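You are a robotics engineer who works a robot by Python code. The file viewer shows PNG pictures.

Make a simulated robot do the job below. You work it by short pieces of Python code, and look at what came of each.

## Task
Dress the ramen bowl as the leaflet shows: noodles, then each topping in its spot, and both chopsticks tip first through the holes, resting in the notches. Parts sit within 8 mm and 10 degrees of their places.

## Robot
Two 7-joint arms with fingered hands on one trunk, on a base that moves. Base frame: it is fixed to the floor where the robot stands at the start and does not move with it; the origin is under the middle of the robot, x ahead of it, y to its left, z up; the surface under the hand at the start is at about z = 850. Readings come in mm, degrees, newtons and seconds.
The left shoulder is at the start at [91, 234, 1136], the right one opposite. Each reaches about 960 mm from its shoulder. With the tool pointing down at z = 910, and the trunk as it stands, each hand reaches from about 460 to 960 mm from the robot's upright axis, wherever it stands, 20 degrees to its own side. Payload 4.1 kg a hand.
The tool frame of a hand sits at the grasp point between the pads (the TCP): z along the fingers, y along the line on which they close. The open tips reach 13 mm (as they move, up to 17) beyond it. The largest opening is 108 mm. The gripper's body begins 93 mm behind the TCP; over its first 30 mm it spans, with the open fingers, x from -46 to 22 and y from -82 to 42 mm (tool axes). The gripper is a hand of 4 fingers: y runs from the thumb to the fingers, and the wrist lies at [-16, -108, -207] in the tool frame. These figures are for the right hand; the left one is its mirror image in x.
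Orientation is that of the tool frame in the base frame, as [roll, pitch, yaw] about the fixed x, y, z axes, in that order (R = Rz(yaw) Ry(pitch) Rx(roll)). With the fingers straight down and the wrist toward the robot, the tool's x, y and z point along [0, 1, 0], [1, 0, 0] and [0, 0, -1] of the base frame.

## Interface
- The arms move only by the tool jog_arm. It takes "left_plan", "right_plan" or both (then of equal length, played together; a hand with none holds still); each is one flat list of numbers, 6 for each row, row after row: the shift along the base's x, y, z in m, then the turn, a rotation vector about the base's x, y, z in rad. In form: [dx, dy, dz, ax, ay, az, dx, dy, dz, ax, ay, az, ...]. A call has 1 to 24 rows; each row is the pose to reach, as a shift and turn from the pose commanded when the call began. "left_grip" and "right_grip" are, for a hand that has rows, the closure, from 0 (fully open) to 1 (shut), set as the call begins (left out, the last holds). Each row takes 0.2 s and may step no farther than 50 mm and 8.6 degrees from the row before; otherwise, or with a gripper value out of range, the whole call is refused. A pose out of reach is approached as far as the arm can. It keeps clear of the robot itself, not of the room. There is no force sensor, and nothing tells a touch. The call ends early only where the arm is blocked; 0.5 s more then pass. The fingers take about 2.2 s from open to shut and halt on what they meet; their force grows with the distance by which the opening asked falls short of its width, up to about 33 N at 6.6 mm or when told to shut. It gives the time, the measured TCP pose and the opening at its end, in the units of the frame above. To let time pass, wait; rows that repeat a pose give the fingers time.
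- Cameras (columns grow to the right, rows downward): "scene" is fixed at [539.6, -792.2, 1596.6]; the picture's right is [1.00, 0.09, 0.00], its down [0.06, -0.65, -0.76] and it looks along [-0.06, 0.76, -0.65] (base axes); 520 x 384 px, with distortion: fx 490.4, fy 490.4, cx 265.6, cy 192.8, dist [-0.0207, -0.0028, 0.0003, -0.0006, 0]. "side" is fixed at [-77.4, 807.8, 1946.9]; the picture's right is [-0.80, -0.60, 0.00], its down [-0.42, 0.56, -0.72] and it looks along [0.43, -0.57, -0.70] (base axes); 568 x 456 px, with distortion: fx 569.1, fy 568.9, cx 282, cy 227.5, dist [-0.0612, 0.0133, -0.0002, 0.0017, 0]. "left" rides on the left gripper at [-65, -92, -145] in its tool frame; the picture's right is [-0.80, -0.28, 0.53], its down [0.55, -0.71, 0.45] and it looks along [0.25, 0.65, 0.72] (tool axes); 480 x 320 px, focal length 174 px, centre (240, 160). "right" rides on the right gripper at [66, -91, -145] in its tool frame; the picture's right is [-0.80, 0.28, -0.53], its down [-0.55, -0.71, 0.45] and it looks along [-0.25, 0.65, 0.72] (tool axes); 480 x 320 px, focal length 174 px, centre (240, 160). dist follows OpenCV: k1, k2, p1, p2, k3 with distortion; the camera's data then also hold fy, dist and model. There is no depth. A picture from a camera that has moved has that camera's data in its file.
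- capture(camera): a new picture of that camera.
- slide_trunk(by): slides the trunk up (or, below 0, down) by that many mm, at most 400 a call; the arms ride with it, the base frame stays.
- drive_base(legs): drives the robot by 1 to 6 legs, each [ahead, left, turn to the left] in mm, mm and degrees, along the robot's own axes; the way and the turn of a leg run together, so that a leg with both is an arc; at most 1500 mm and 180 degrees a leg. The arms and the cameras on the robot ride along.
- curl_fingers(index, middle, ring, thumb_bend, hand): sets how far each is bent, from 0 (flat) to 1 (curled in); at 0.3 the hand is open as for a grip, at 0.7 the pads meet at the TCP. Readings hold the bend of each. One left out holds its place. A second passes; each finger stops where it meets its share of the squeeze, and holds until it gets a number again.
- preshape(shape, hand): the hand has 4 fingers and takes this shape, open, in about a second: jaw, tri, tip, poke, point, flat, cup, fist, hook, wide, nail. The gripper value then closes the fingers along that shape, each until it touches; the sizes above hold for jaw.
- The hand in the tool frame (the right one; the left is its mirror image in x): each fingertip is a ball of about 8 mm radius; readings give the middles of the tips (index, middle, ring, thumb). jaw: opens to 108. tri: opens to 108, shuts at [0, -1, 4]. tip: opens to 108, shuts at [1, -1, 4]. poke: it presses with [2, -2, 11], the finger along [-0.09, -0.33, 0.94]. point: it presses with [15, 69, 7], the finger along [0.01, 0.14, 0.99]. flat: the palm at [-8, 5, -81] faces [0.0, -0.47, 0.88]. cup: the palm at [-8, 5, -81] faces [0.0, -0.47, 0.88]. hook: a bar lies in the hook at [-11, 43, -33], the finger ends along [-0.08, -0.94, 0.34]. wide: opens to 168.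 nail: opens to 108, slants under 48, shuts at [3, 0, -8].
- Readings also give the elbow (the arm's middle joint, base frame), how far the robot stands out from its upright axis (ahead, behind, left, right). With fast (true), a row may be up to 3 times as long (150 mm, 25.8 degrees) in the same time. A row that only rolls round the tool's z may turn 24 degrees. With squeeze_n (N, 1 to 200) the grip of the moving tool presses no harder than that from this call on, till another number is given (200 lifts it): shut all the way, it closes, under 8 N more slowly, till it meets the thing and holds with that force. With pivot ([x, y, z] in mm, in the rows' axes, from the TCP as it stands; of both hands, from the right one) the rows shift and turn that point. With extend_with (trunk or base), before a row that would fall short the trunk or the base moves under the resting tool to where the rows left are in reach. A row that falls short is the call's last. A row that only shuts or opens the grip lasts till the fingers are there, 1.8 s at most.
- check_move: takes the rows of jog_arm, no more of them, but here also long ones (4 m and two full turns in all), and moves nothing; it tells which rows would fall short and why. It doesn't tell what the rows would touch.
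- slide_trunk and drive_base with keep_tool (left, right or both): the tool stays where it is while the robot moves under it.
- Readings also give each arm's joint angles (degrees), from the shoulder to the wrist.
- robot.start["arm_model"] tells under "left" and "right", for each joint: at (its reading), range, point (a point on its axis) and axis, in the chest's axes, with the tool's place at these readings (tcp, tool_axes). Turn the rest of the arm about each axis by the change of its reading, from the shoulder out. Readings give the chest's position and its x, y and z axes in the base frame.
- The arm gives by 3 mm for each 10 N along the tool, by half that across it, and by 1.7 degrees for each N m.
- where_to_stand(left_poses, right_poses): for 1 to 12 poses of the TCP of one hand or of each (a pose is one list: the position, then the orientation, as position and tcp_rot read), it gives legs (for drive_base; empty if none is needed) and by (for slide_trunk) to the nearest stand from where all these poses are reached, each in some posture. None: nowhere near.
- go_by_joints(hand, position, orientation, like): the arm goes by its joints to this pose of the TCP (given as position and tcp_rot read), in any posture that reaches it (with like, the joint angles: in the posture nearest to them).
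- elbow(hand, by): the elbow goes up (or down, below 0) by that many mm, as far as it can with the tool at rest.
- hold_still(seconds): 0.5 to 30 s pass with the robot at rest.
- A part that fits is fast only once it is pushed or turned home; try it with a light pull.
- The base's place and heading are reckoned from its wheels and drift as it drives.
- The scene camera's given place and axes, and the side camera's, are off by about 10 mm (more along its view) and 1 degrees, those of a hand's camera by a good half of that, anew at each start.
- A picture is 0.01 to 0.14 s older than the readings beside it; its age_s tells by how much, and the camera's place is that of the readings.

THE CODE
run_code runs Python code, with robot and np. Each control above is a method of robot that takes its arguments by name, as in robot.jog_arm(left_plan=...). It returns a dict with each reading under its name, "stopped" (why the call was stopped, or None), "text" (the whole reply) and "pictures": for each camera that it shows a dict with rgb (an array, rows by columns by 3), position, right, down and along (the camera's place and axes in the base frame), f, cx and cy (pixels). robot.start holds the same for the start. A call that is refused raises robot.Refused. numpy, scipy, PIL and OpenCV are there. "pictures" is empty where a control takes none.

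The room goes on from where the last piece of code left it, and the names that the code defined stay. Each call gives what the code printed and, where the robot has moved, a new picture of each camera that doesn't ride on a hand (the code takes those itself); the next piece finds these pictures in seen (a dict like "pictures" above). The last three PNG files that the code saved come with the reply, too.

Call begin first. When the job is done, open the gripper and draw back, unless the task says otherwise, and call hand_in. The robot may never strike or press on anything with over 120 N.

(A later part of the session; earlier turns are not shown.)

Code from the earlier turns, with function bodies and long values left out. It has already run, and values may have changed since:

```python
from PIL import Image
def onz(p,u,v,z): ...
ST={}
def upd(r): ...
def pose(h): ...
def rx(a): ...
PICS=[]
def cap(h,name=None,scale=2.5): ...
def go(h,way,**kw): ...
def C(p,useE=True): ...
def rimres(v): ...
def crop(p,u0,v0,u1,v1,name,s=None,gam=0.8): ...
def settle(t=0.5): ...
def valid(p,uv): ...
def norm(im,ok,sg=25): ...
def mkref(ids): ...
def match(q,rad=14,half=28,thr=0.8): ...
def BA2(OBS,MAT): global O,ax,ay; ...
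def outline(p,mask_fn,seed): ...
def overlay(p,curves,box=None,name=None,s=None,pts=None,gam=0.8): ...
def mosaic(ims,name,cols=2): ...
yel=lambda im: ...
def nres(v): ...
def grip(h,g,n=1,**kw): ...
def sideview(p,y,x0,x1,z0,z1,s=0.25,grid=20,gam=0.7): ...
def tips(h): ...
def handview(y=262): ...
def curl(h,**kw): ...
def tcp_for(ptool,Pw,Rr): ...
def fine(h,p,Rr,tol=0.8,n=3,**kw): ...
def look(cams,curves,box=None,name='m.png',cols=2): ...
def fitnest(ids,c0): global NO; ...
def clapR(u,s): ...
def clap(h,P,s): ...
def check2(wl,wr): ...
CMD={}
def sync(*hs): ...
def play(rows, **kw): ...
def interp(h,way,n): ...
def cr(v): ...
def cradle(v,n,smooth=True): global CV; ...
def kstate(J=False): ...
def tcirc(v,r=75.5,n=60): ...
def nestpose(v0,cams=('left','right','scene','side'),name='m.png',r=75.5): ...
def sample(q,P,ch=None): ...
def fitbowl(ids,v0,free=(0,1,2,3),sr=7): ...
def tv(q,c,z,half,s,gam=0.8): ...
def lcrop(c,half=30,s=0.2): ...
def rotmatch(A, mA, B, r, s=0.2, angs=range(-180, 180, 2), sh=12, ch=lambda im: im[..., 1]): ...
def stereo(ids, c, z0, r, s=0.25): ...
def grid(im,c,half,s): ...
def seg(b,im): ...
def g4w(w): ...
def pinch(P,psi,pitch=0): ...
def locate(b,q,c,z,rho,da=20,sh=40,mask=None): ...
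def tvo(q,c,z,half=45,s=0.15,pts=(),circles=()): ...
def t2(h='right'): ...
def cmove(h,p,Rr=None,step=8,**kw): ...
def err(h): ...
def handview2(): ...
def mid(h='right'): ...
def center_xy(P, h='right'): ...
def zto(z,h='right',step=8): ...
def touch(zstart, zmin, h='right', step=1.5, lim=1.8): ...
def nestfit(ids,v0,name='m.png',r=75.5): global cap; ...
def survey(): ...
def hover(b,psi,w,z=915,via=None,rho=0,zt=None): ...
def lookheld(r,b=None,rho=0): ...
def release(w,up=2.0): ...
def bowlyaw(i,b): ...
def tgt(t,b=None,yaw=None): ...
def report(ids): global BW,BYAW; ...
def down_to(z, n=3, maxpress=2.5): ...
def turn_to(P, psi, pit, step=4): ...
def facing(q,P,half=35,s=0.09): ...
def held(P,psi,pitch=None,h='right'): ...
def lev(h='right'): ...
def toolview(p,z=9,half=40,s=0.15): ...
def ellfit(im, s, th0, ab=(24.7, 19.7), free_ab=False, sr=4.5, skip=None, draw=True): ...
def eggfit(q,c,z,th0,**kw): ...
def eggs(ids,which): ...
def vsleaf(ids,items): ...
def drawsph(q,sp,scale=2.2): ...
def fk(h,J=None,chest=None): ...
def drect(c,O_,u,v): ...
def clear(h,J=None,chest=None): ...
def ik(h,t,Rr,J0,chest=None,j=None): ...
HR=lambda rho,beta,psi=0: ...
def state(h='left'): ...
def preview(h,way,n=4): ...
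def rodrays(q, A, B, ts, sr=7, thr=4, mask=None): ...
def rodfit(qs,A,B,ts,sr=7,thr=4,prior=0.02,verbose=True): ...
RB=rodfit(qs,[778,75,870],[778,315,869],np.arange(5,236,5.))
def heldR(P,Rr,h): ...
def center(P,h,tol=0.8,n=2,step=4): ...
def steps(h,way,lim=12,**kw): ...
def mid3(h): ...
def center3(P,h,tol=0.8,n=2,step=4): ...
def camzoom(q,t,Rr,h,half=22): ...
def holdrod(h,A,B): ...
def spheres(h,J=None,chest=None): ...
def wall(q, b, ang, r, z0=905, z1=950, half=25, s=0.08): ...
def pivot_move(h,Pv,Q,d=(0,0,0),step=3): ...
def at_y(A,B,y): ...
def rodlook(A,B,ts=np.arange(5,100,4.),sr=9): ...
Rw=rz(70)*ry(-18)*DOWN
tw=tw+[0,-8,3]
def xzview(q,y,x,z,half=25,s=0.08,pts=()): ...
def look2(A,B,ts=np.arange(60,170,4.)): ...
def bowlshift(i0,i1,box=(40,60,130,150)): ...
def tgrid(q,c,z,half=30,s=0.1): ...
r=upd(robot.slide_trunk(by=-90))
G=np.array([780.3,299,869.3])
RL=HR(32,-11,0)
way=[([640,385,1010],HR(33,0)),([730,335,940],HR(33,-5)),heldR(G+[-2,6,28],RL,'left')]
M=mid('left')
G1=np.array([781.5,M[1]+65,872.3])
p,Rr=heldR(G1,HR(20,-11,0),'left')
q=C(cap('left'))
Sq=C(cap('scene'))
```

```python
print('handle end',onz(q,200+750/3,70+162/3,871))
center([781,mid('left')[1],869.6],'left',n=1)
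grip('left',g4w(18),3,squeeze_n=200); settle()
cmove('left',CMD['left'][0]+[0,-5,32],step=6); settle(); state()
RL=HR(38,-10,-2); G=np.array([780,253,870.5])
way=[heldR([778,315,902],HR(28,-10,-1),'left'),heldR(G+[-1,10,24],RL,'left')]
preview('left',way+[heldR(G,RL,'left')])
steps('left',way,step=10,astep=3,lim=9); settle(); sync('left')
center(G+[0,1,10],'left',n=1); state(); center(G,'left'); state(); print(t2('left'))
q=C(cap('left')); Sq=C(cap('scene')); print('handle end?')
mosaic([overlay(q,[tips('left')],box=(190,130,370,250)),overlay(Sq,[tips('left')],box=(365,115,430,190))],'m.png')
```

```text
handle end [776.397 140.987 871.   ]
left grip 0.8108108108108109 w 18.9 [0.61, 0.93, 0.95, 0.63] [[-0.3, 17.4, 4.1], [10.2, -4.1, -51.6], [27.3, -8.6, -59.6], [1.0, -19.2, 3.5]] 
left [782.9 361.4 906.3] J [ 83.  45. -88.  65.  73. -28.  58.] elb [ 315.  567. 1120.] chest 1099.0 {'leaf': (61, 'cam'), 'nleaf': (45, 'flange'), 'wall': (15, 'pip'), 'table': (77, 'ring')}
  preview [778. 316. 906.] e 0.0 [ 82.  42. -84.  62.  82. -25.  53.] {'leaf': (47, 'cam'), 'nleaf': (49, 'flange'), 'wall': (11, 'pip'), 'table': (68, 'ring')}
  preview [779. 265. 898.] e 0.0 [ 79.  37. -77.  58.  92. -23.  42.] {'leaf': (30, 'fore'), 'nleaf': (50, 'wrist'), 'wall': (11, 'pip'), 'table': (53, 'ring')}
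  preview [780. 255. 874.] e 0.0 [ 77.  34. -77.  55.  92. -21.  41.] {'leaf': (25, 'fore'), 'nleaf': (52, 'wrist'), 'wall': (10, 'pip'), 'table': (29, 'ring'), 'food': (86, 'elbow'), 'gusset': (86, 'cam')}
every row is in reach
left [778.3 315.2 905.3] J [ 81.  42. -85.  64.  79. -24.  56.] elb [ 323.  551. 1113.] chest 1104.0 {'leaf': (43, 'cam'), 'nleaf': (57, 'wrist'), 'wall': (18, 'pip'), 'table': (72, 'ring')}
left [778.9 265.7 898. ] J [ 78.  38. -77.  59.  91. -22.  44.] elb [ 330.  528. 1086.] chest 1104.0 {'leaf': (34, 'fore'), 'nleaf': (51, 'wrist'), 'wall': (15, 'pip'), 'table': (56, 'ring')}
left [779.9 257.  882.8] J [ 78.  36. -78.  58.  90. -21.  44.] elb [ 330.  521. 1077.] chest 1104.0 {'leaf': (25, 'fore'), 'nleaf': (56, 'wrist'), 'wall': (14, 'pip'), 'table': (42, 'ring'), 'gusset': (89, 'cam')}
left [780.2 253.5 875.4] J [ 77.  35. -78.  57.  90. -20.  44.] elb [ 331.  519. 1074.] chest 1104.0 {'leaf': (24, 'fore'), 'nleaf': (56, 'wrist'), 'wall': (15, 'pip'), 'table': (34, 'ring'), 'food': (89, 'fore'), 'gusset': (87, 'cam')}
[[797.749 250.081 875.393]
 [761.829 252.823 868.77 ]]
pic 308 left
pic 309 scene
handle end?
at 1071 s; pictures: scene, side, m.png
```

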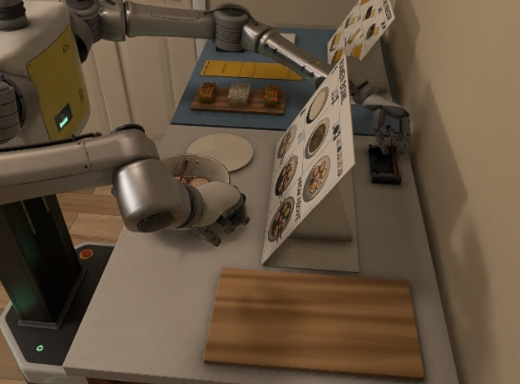

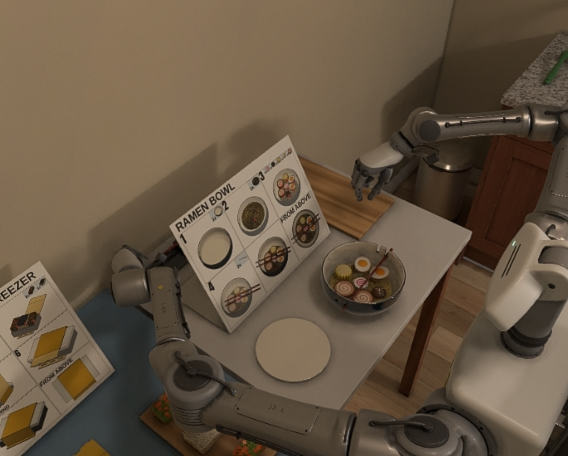

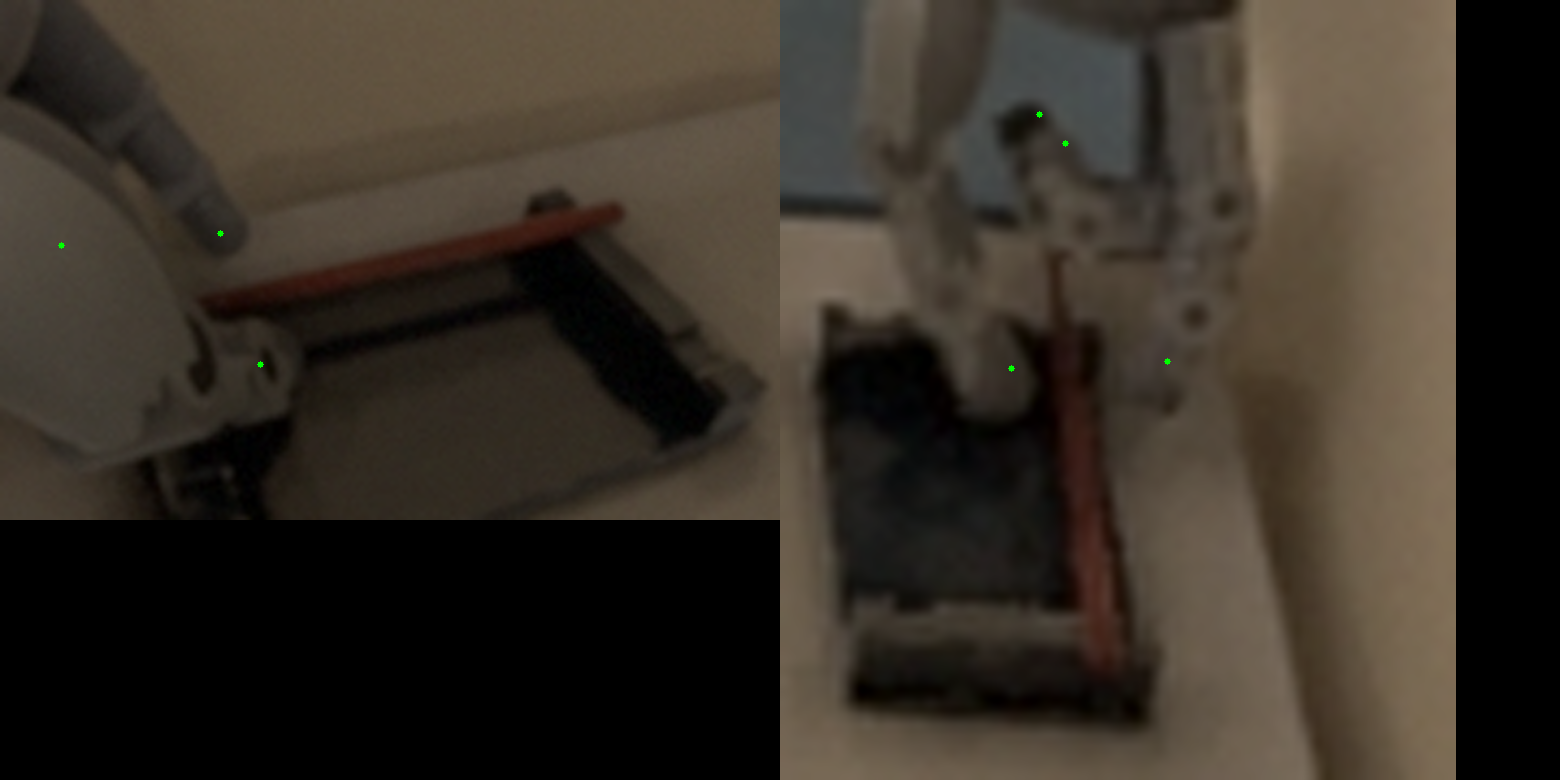

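```python
grip('left',g4w(13),2); settle(); center([780,253,870.8],'left',n=1); print(t2('left'))
grip('left',1.0,1,squeeze_n=3); settle(0.7); print(ST['left_width'],t2('left'))
ps=[cap('left')]
cmove('left',CMD['left'][0]+[-1,3,16],step=4); ps.append(cap('left')); settle(2); ps.append(cap('left')); print(ST['left_width'],t2('left')); state()
Sq=C(cap('scene'))
mosaic([crop(x,210,130,370,250,None,4,gam=0.65) for x in ps]+[overlay(Sq,[tips('left')],box=(365,115,430,195),s=8)],'m.png')
```

```text
left grip 0.8558558558558559 w 15.1 [0.64, 0.93, 0.95, 0.65] [[-0.1, 15.0, 3.9], [8.8, -3.7, -50.5], [26.9, -7.8, -59.5], [0.7, -16.4, 4.1]] 
[[794.286 252.924 871.914]
 [763.817 254.568 867.   ]]
left grip 1.0 w 0.0 [0.67, 0.95, 0.97, 0.7] [[-1.6, 9.5, 4.8], [9.1, -3.9, -55.5], [27.5, -8.2, -63.3], [-1.1, -8.5, 3.0]] 
0.0 [[788.667 251.503 871.177]
 [771.035 253.504 868.465]]
pic 310 left
pic 311 left
pic 312 left
0.0 [[788.196 253.522 887.382]
 [769.859 253.945 885.441]]
left [779.  257.6 888.6] J [ 78.  37. -79.  59.  90. -20.  46.] elb [ 333.  526. 1083.] chest 1102.2 {'leaf': (26, 'fore'), 'nleaf': (57, 'wrist'), 'wall': (16, 'pip'), 'table': (48, 'ring')}
pic 313 scene
at 1079 s; pictures: scene, side, m.png
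```

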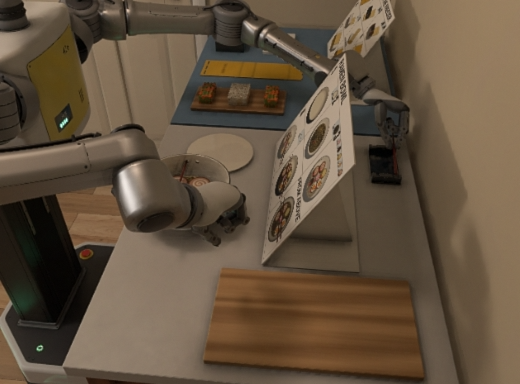

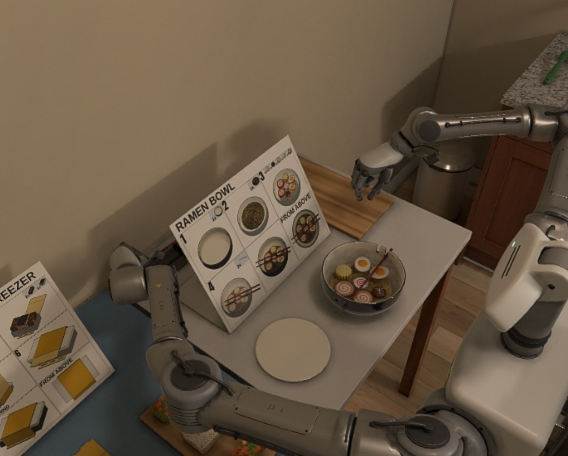

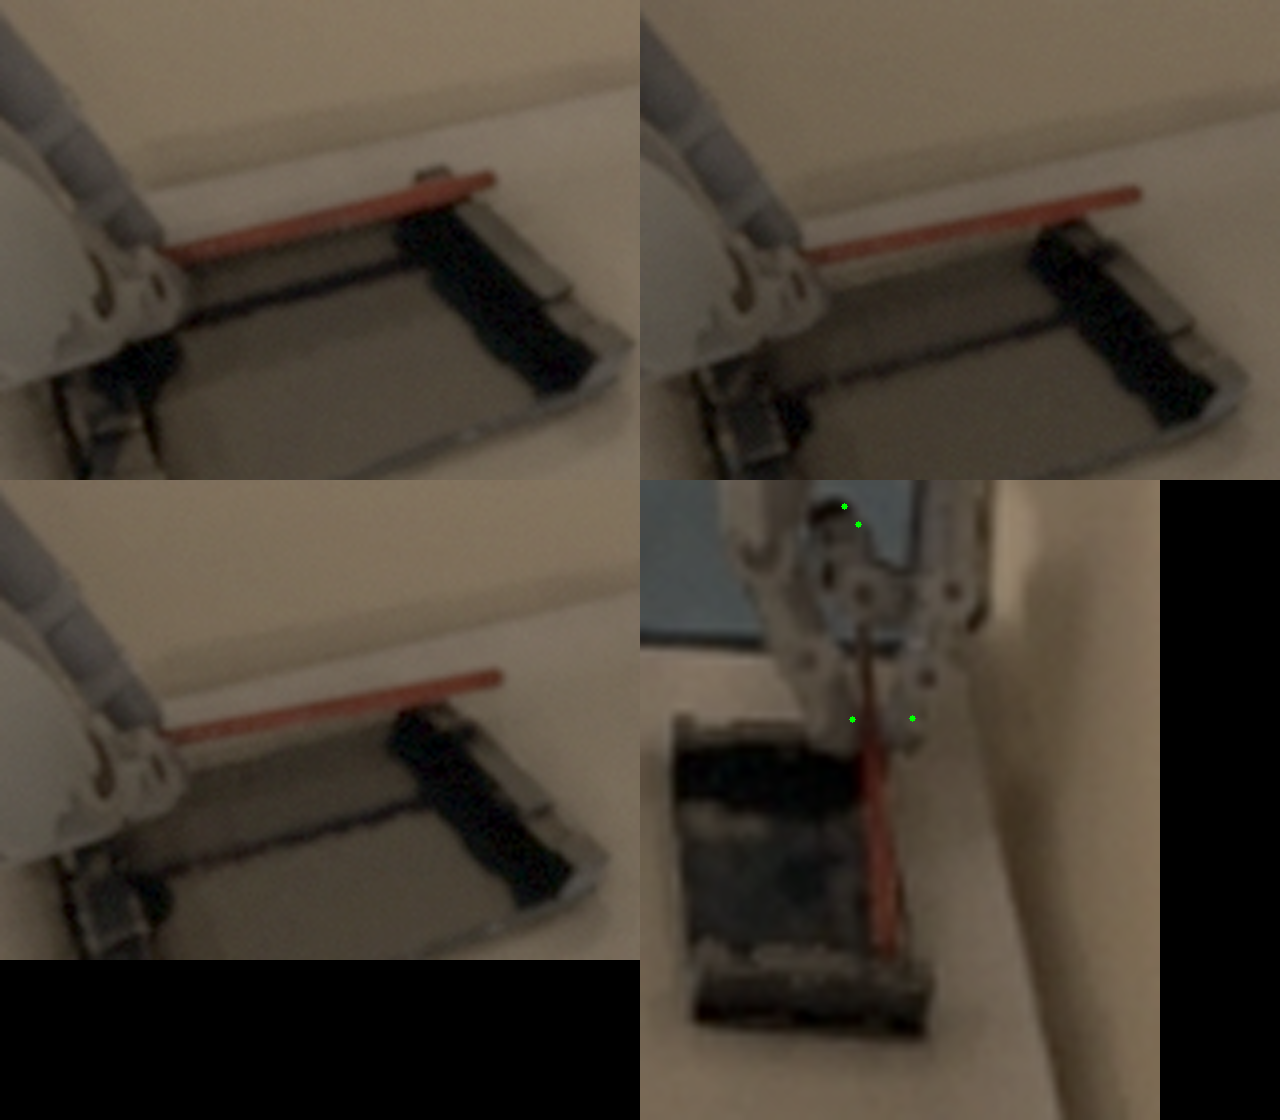

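```python
M=mid('left'); holdrod('left',M+[0,-113,-8],M+[0,127,8])
RL2=HR(38,0,0)
way=[heldR([775,275,908],RL,'left'),heldR([735,305,912],HR(38,-5,-1),'left'),heldR([670,340,920],RL2,'left'),heldR([600,370,925],RL2,'left'),heldR([575,425,945],RL2,'left')]
preview('left',way)
ims=[]
for w in way:
    steps('left',[w],step=9,astep=2,lim=9); p=cap('left'); ims.append(crop(p,210,130,370,250,None,3.6,gam=0.65)); print(np.linalg.norm(np.diff(t2('left'),axis=0)).round(1))
mosaic(ims,'m.png',3)
```

```text
preview [775. 279. 910.] e 0.0 [ 79.  39. -78.  60.  93. -22.  43.] {'leaf': (29, 'fore'), 'nleaf': (46, 'wrist'), 'wall': (13, 'pip'), 'table': (28, 'rod')}
  preview [735. 309. 914.] e 0.0 [ 79.  48. -81.  73.  89. -24.  54.] {'leaf': (43, 'cam'), 'nleaf': (48, 'wrist'), 'wall': (25, 'pip'), 'table': (45, 'rod'), 'gusset': (72, 'rod')}
  preview [670. 344. 922.] e 0.0 [ 79.  59. -83.  89.  83. -27.  66.] {'leaf': (63, 'cam'), 'nleaf': (40, 'rod'), 'wall': (69, 'pip'), 'table': (50, 'rod'), 'gusset': (27, 'rod')}
  preview [600. 374. 927.] e 0.0 [ 75.  71. -82. 105.  72. -26.  77.] {'leaf': (69, 'rod'), 'nleaf': (33, 'rod'), 'table': (57, 'rod'), 'food': (56, 'thumb'), 'gusset': (33, 'rod')}
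  preview [575. 429. 947.] e 0.0 [ 76.  79. -82. 108.  84. -25.  66.] {'leaf': (49, 'rod'), 'nleaf': (60, 'rod'), 'table': (65, 'rod'), 'food': (57, 'rod'), 'gusset': (69, 'rod')}
every row is in reach
left [774.1 279.5 910.9] J [ 79.  41. -78.  62.  92. -22.  45.] elb [ 322.  547. 1094.] chest 1102.2 {'leaf': (40, 'cam'), 'nleaf': (49, 'wrist'), 'wall': (20, 'pip'), 'table': (49, 'rod')}
pic 314 left
18.3
left [733.9 309.3 913.8] J [ 79.  49. -81.  74.  87. -24.  56.] elb [ 304.  594. 1114.] chest 1106.0 {'leaf': (56, 'cam'), 'nleaf': (62, 'wrist'), 'wall': (58, 'pip'), 'table': (51, 'rod'), 'gusset': (67, 'rod')}
pic 315 left
18.3
left [671.5 343.9 922.6] J [ 80.  60. -85.  91.  81. -26.  69.] elb [ 262.  652. 1144.] chest 1103.5 {'nleaf': (39, 'rod'), 'table': (60, 'rod'), 'gusset': (27, 'rod')}
pic 316 left
18.3
left [601.3 374.3 927.5] J [ 75.  71. -83. 106.  71. -26.  78.] elb [ 210.  703. 1146.] chest 1103.4 {'leaf': (64, 'rod'), 'nleaf': (58, 'rod'), 'table': (64, 'rod'), 'food': (58, 'thumb'), 'gusset': (54, 'rod')}
pic 317 left
18.3
left [573.7 429.3 945.8] J [ 76.  79. -82. 110.  82. -25.  67.] elb [ 170.  732. 1170.] chest 1103.4 {'leaf': (44, 'rod'), 'nleaf': (68, 'ring'), 'table': (83, 'rod'), 'food': (55, 'rod')}
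pic 318 left
18.3
at 1090 s; pictures: scene, side, m.png
```

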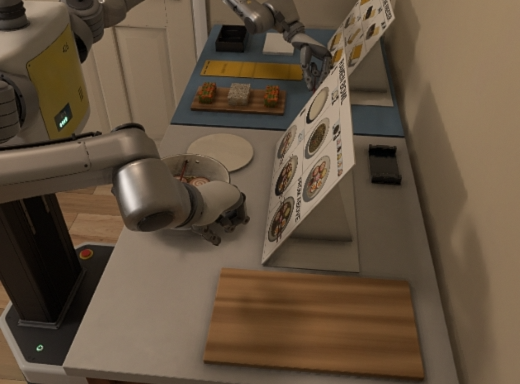

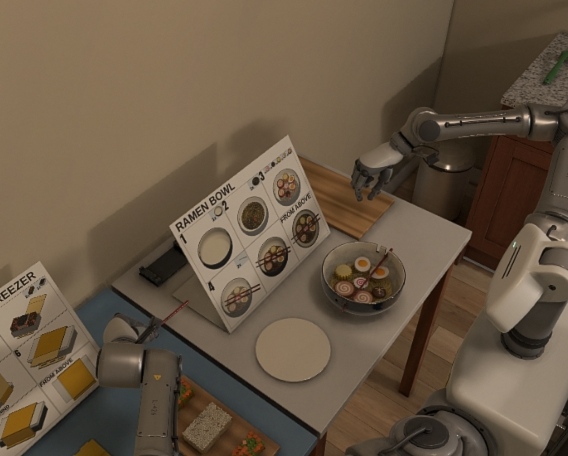

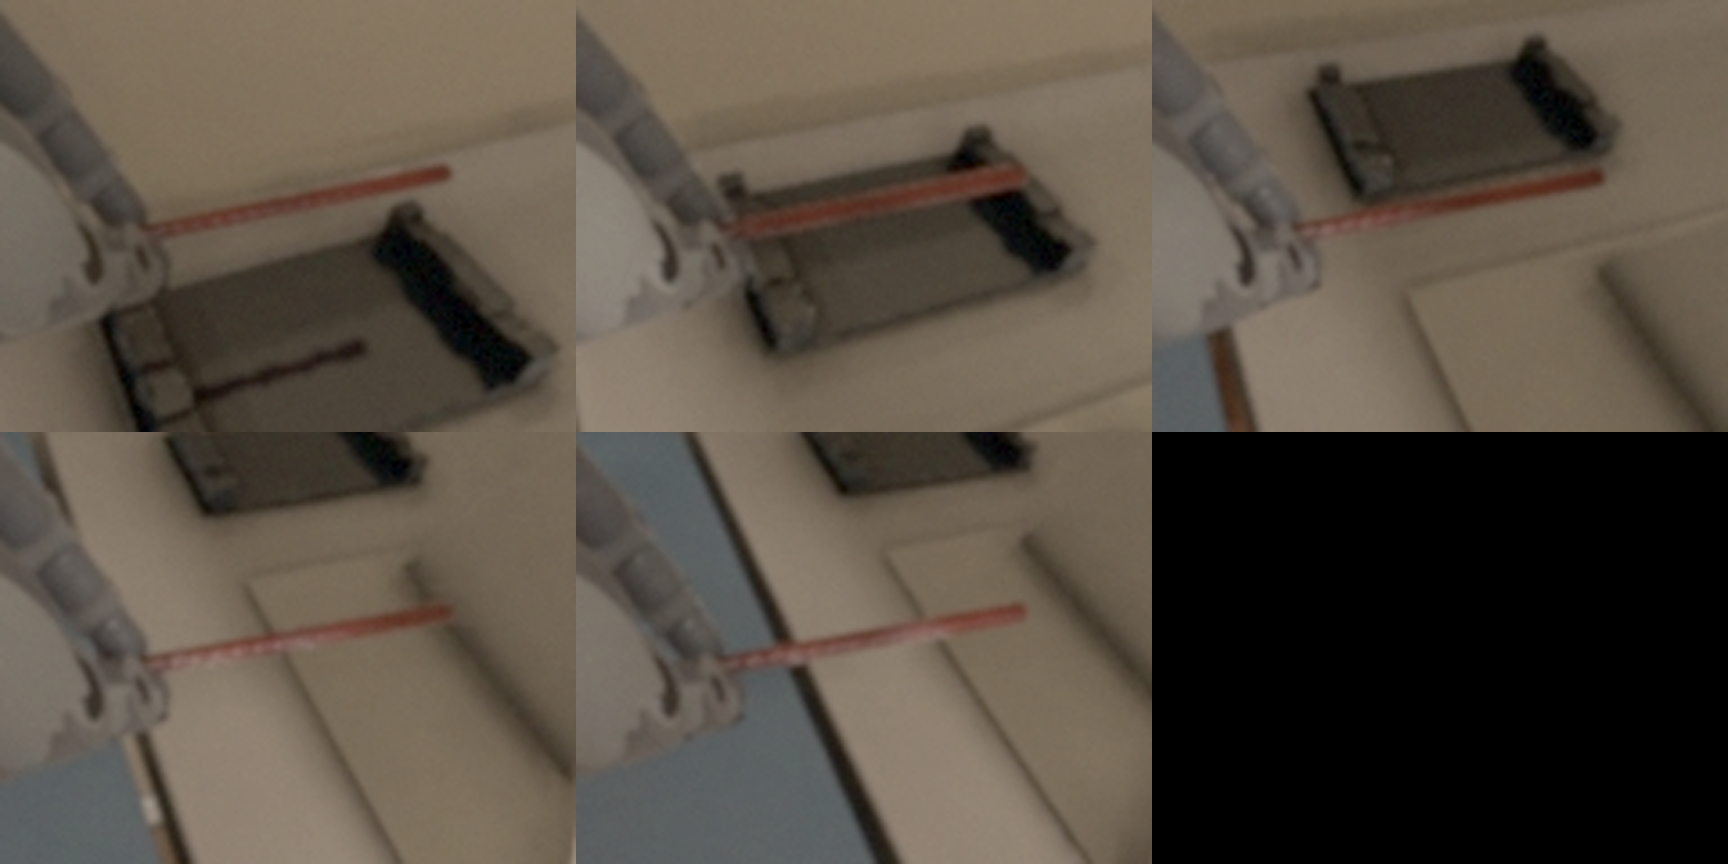

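```python
r=upd(robot.slide_trunk(by=90)); print(r['stopped']); state(); state('right')
way=[heldR([440,425,1010],RL2,'left'),heldR([410,290,975],RL2,'left')]
preview('left',way)
steps('left',way,step=10,astep=2,lim=9)
go('right',[([410,-160,990],Rw),(tw,Rw)],step=25,astep=5,quiet=True); settle(); state('right')
pl=cap('left'); pr=cap('right'); print('bowl shift px',bowlshift(303,pr['id']))
mosaic([crop(pl,210,130,370,250,None,4.5,gam=0.65),crop(pr,20,0,300,220,None,2.8)],'m.png')
```

```text
None
left [ 574.2  428.6 1036.4] J [ 76.  79. -83. 110.  82. -24.  67.] elb [ 167.  731. 1263.] chest 1194.2 {'leaf': (29, 'rod')}
right [ 419.6 -187.3 1074.7] J [ 89. 102. -87. 120. 130. -39. -34.] elb [  26. -420. 1328.] chest 1194.2 {}
  preview [ 440.  429. 1012.] e 0.0 [ 59.  93. -77. 132.  51. -22.  93.] {'leaf': (38, 'rod')}
  preview [410. 294. 977.] e 0.0 [ 52.  73. -72. 138.  26. -44. 114.] {'food': (75, 'rod')}
every row is in reach
left [ 440.5  429.6 1013.9] J [ 58.  93. -76. 132.  50. -21.  93.] elb [  70.  774. 1257.] chest 1193.7 {}
left [410.3 293.  977.5] J [ 53.  74. -72. 139.  25. -44. 114.] elb [ 154.  742. 1166.] chest 1193.5 {'food': (75, 'rod')}
right [ 404.2 -123.3  932.9] J [ 70.  91. -85. 116. 148. -30. -72.] elb [  93. -415. 1273.] chest 1194.0 {}
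pic 319 left
pic 320 right
bowl shift px [-0.22 -1.66]
at 1102 s; pictures: scene, side, m.png
```

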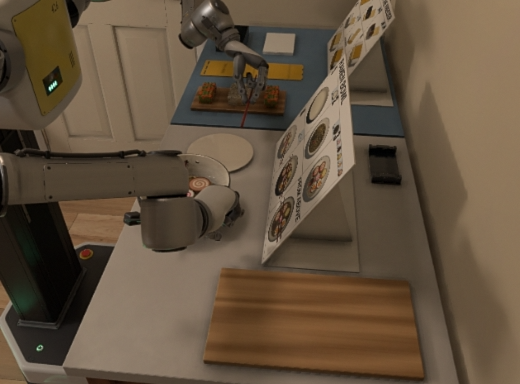

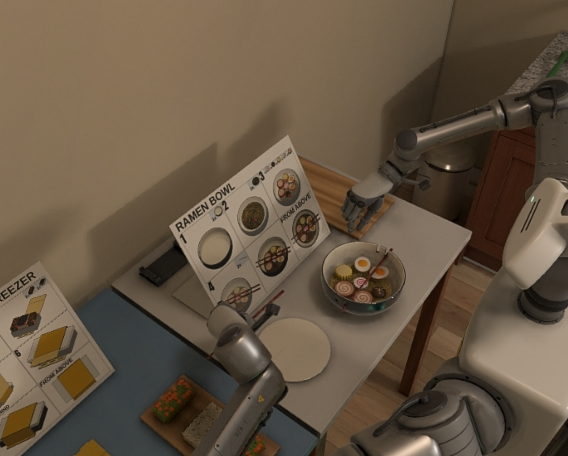

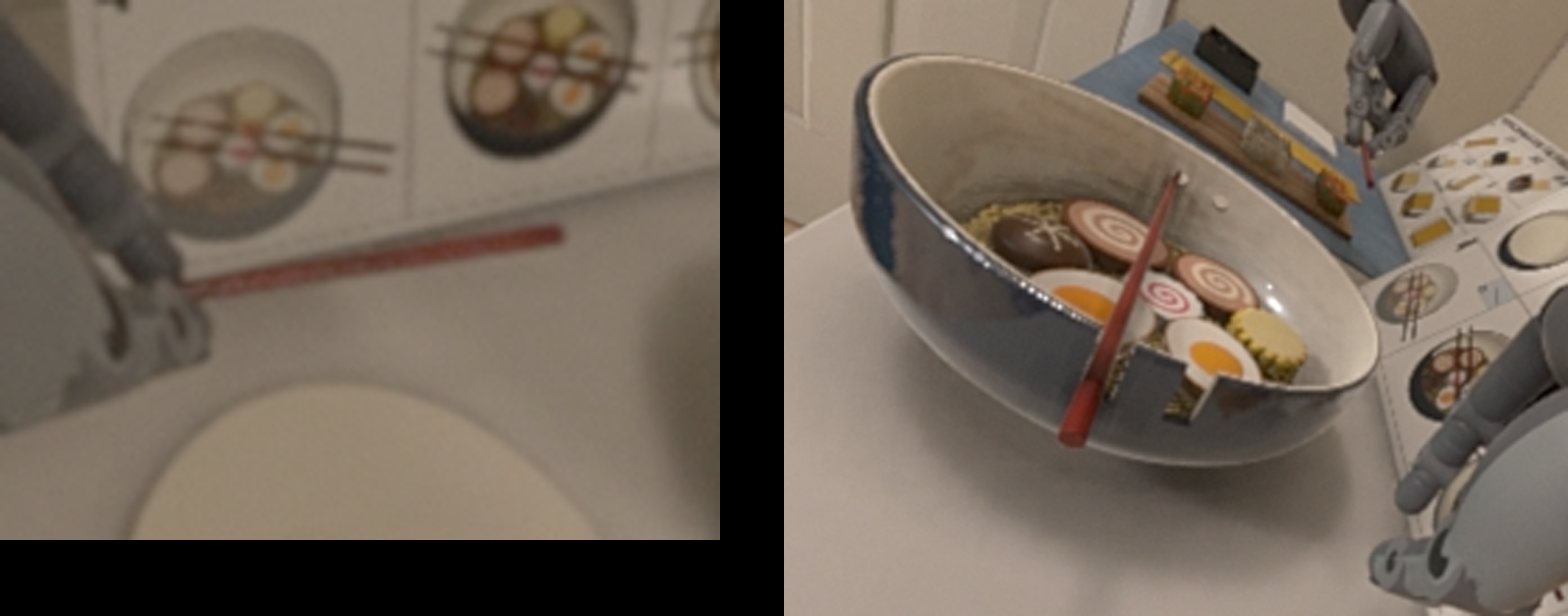

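```python
NOT=np.array([319.7,-97.5,919.]); HOL=np.array([315.2,91.,924.])
RL3=HR(37,0,4)
way=[heldR([395,200,982],RL2,'left'),heldR([345,110,985],RL3,'left'),heldR([316,-9,975],RL3,'left')]
preview('left',way)
go('left',way,step=10,astep=2,quiet=True); settle(); state(); sync('left'); M=mid('left')
A_,B_=rodlook(M+[2,-112,-6],M+[-2,128,8],sr=12)
```

```text
preview [395. 204. 984.] e 0.0 [ 58.  59. -74. 140.  23. -60. 120.] {'food': (83, 'rod')}
  preview [345. 114. 987.] e 0.0 [  84.   44. -101.  142.   15.  -73.  152.] {}
  preview [316.  -5. 977.] e 0.0 [ 87.  23. -98. 132.  21. -82. 158.] {}
every row is in reach
left [314.6  -5.4 978.3] J [ 67.  19. -82. 132.  16. -94. 137.] elb [ 317.  432. 1058.] chest 1193.7 {}
pic 321 left
pic 322 right
rod [ 318.6 -120.3  968.1] [312.8 119.4 986.3] [(24, 0.01), (24, -0.01)]
 at notch [318.  -97.5 969.8] at far rim [313.4  93.  984.3] pitch 4.3 mid [314.7  -8.5 975.9]
at 1110 s; pictures: scene, side, m.png
```

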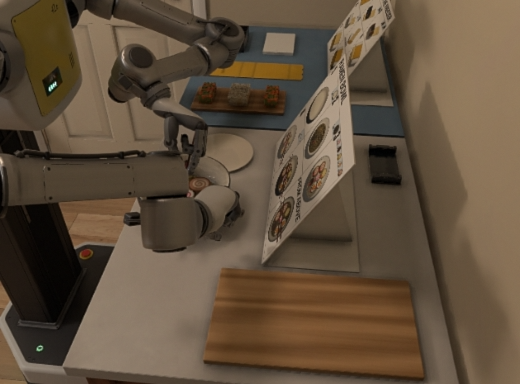

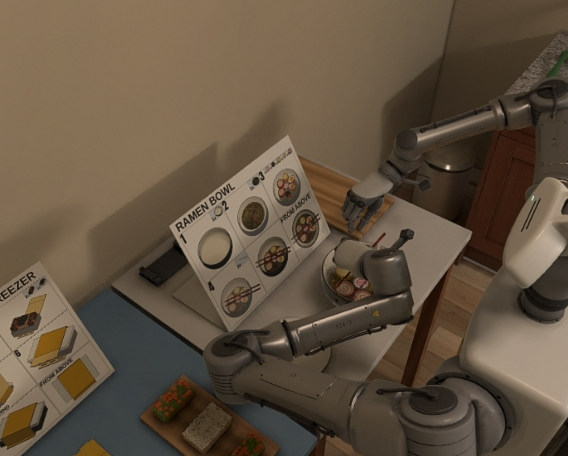

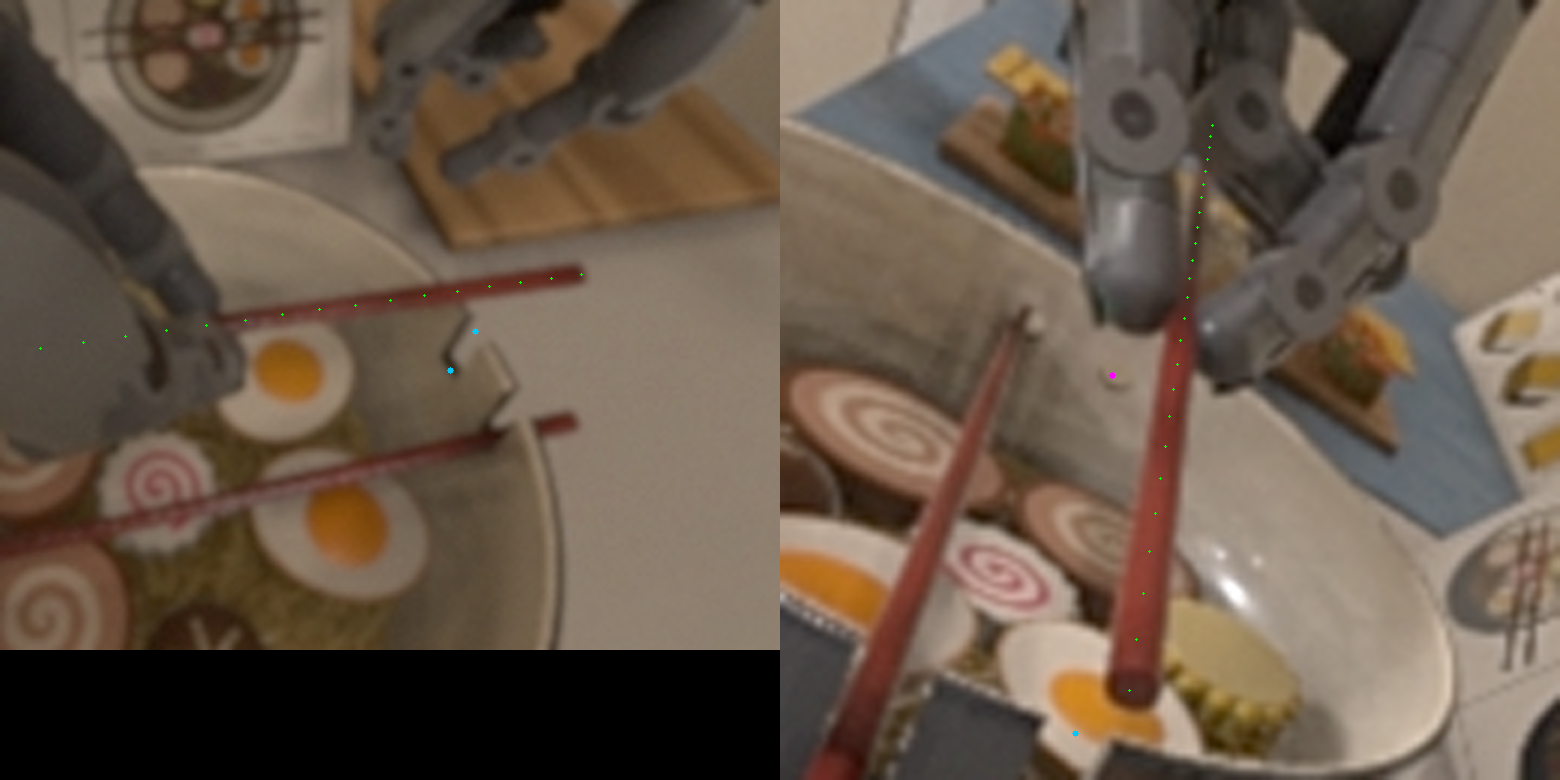

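```python
import inspect
print(A_,B_,NOT,HOL)
print(mid('left'))
```

```text
[ 318.553 -120.318  968.098] [312.76  119.397 986.279] [319.7 -97.5 919. ] [315.2  91.  924. ]
[314.682  -8.458 975.907]
at 1110 s; pictures: none, as the robot has not moved
```

```python
A_,B_=rodlook(A_,B_)
print(ST['left_width'],t2('left').round(1),pose('left')[0], CMD['left'][0])
print(tips('left').round(1))
Image.fromarray(PICS[-2]['rgb']).resize((1200,800),Image.LANCZOS).save('l.png'); Image.fromarray(PICS[-1]['rgb']).resize((1200,800),Image.LANCZOS).save('r.png')
```

```text
pic 323 left
pic 324 right
rod [ 318.6 -120.3  967.9] [312.6 119.4 986.8] [(24, 0.02), (24, -0.0)]
 at notch [318.  -97.5 969.7] at far rim [313.3  93.  984.7] pitch 4.5 mid [314.7  -8.5 975.9]
1.1 [[323.6  -8.3 975.4]
 [305.7  -8.6 976.4]] [314.6  -5.4 978.3] [314.6  -5.4 978.3]
[[ 323.6   -8.3  975.4]
 [ 307.1   36.2 1019.1]
 [ 302.4   55.  1014.6]
 [ 305.7   -8.6  976.4]]
at 1110 s; pictures: m.png, l.png, r.png
```

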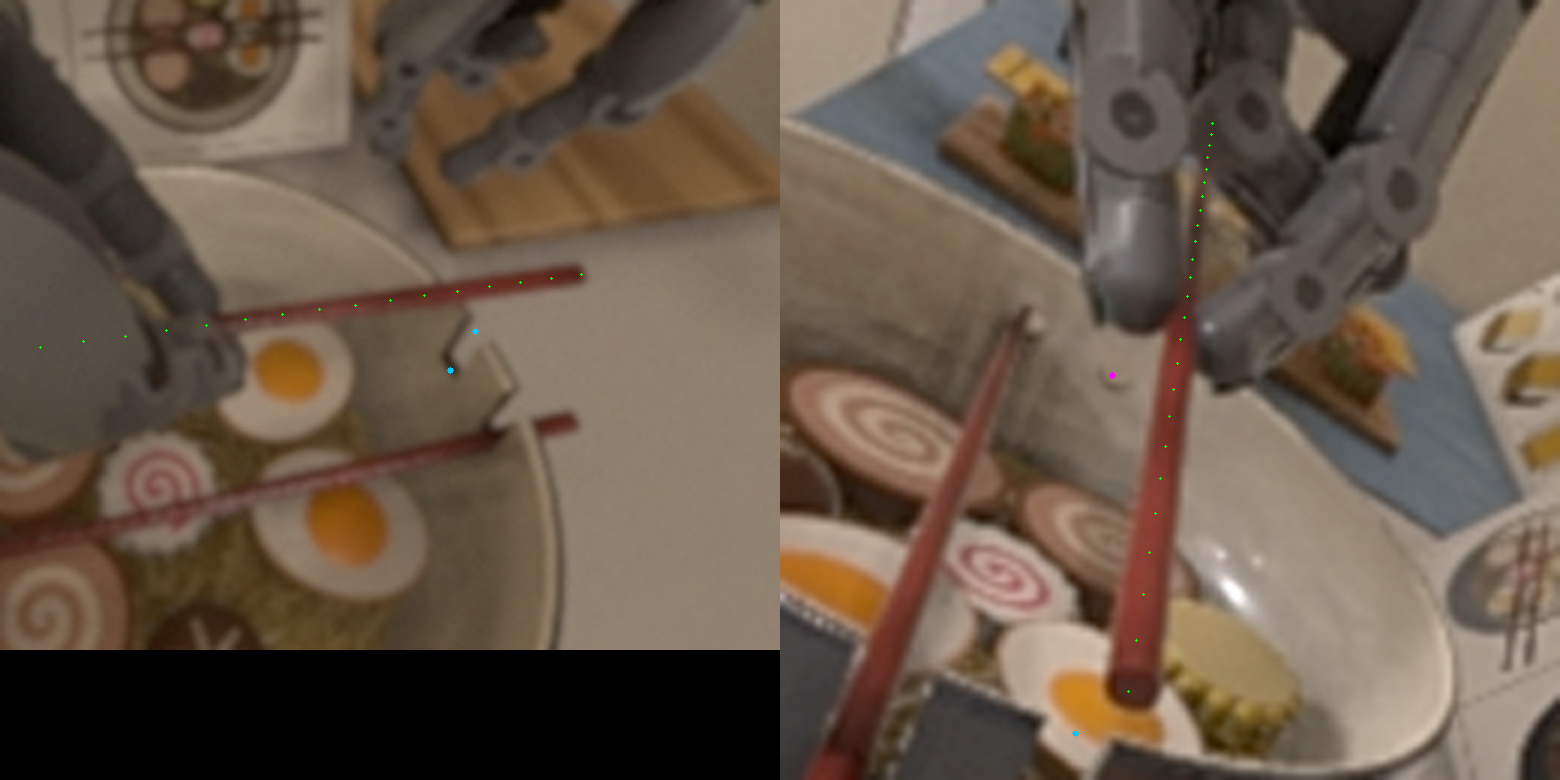

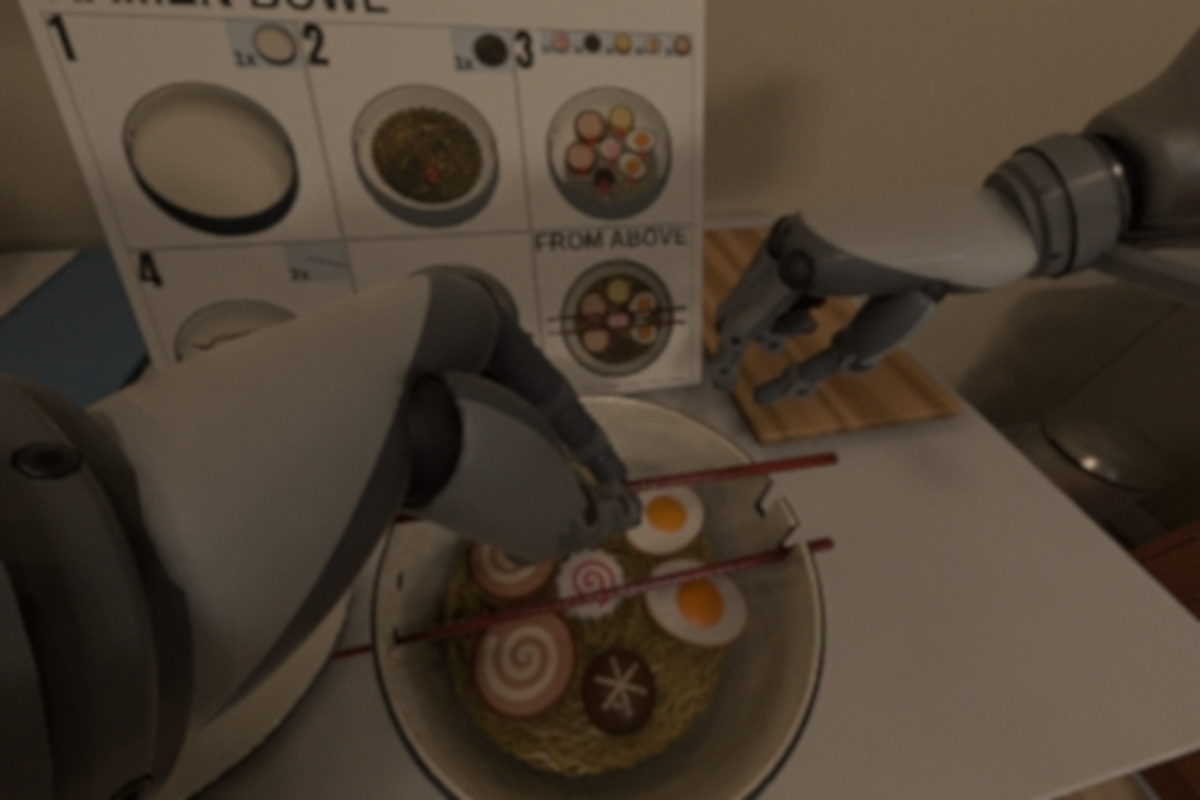

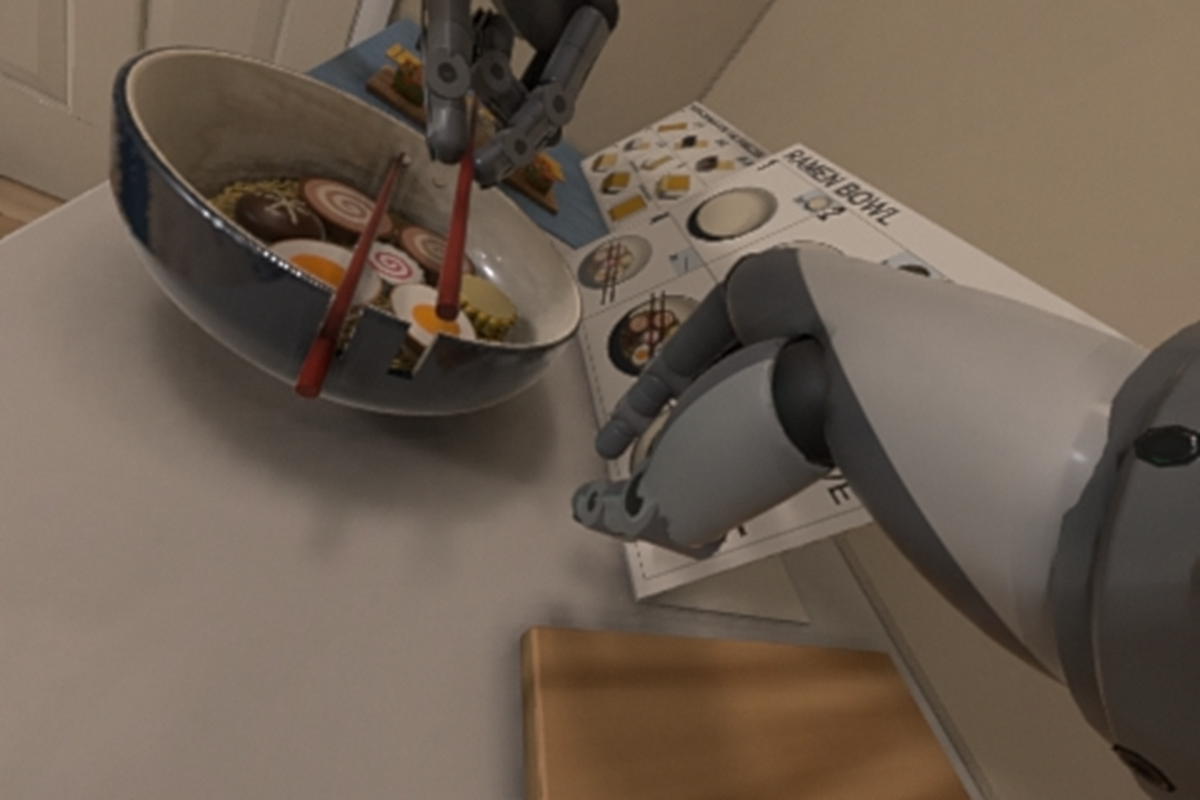

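```python
Pv=at_y(A_,B_,mid('left')[1]); d=np.array([1.7,0,-13.]); Q=rx(3)
pivot_move('left',Pv,Q,d,step=2)
A_,B_=[Pv+Q.apply(P-Pv)+d for P in (A_,B_)]
A_,B_=rodlook(A_,B_); state('left'); print(tips('left').round(1))
```

```text
pic 325 left
pic 326 right
rod [ 323.  -119.2  946.1] [314.6 118.8 979.5] [(24, -0.03), (24, -0.01)]
 at notch [322.2 -97.5 949.1] at far rim [315.5  93.  975.9] pitch 8.0 mid [318.   -7.3 962.6]
left [317.9  -4.3 965.5] J [ 68.  18. -83. 131.  18. -95. 136.] elb [ 322.  428. 1066.] chest 1194.0 {}
[[ 327.    -7.1  962.4]
 [ 310.4   35.2 1008.4]
 [ 305.6   54.1 1004.9]
 [ 309.1   -7.5  962.7]]
at 1112 s; pictures: scene, side, m.png
```

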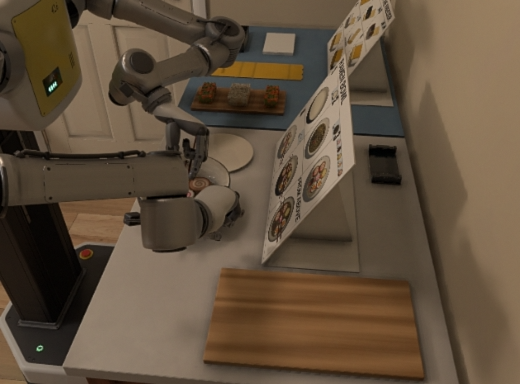

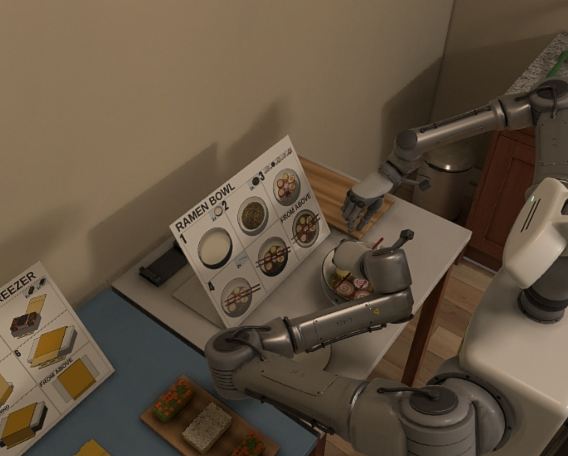

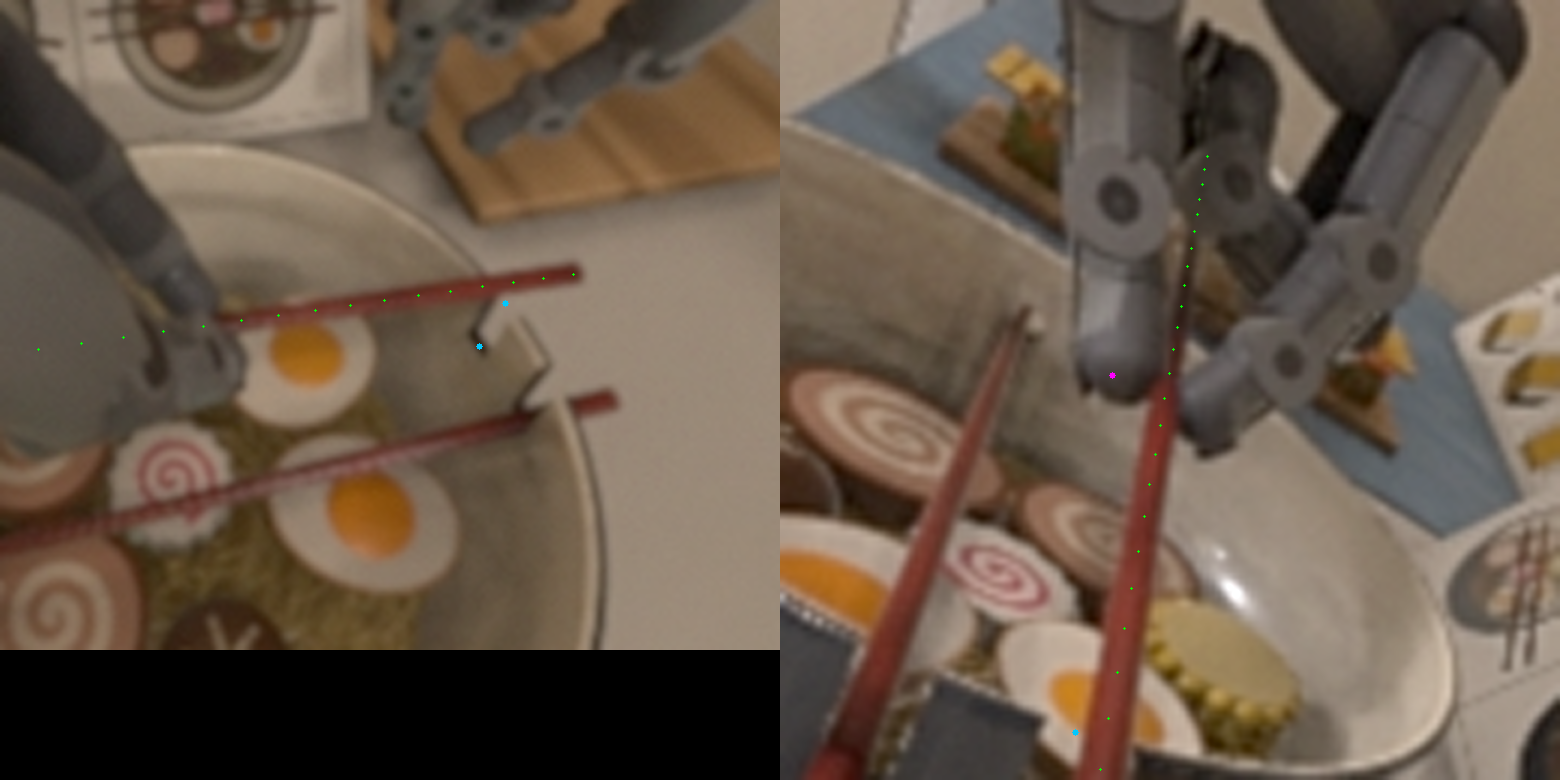

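```python
d=np.array([-2.2,0,0.]); cmove('left',CMD['left'][0]+d,step=1.5); settle()
A_,B_=rodlook(A_+d,B_+d)
P=at_y(A_,B_,-96)
mosaic([xzview(C(len(PICS)-1) if False else C(PICS[-1]),-97.5,NOT[0],936,pts=[P,NOT]),xzview(C(PICS[-2]),-93,NOT[0],936,pts=[P,NOT])],'n.png')
```

```text
pic 327 left
pic 328 right
rod [ 321.  -119.   944.6] [312.4 119.1 977.1] [(24, 0.02), (24, -0.0)]
 at notch [320.2 -97.5 947.6] at far rim [313.4  93.  973.6] pitch 7.8 mid [315.3  -6.9 961.7]
at 1114 s; pictures: scene, side, m.png, n.png
```

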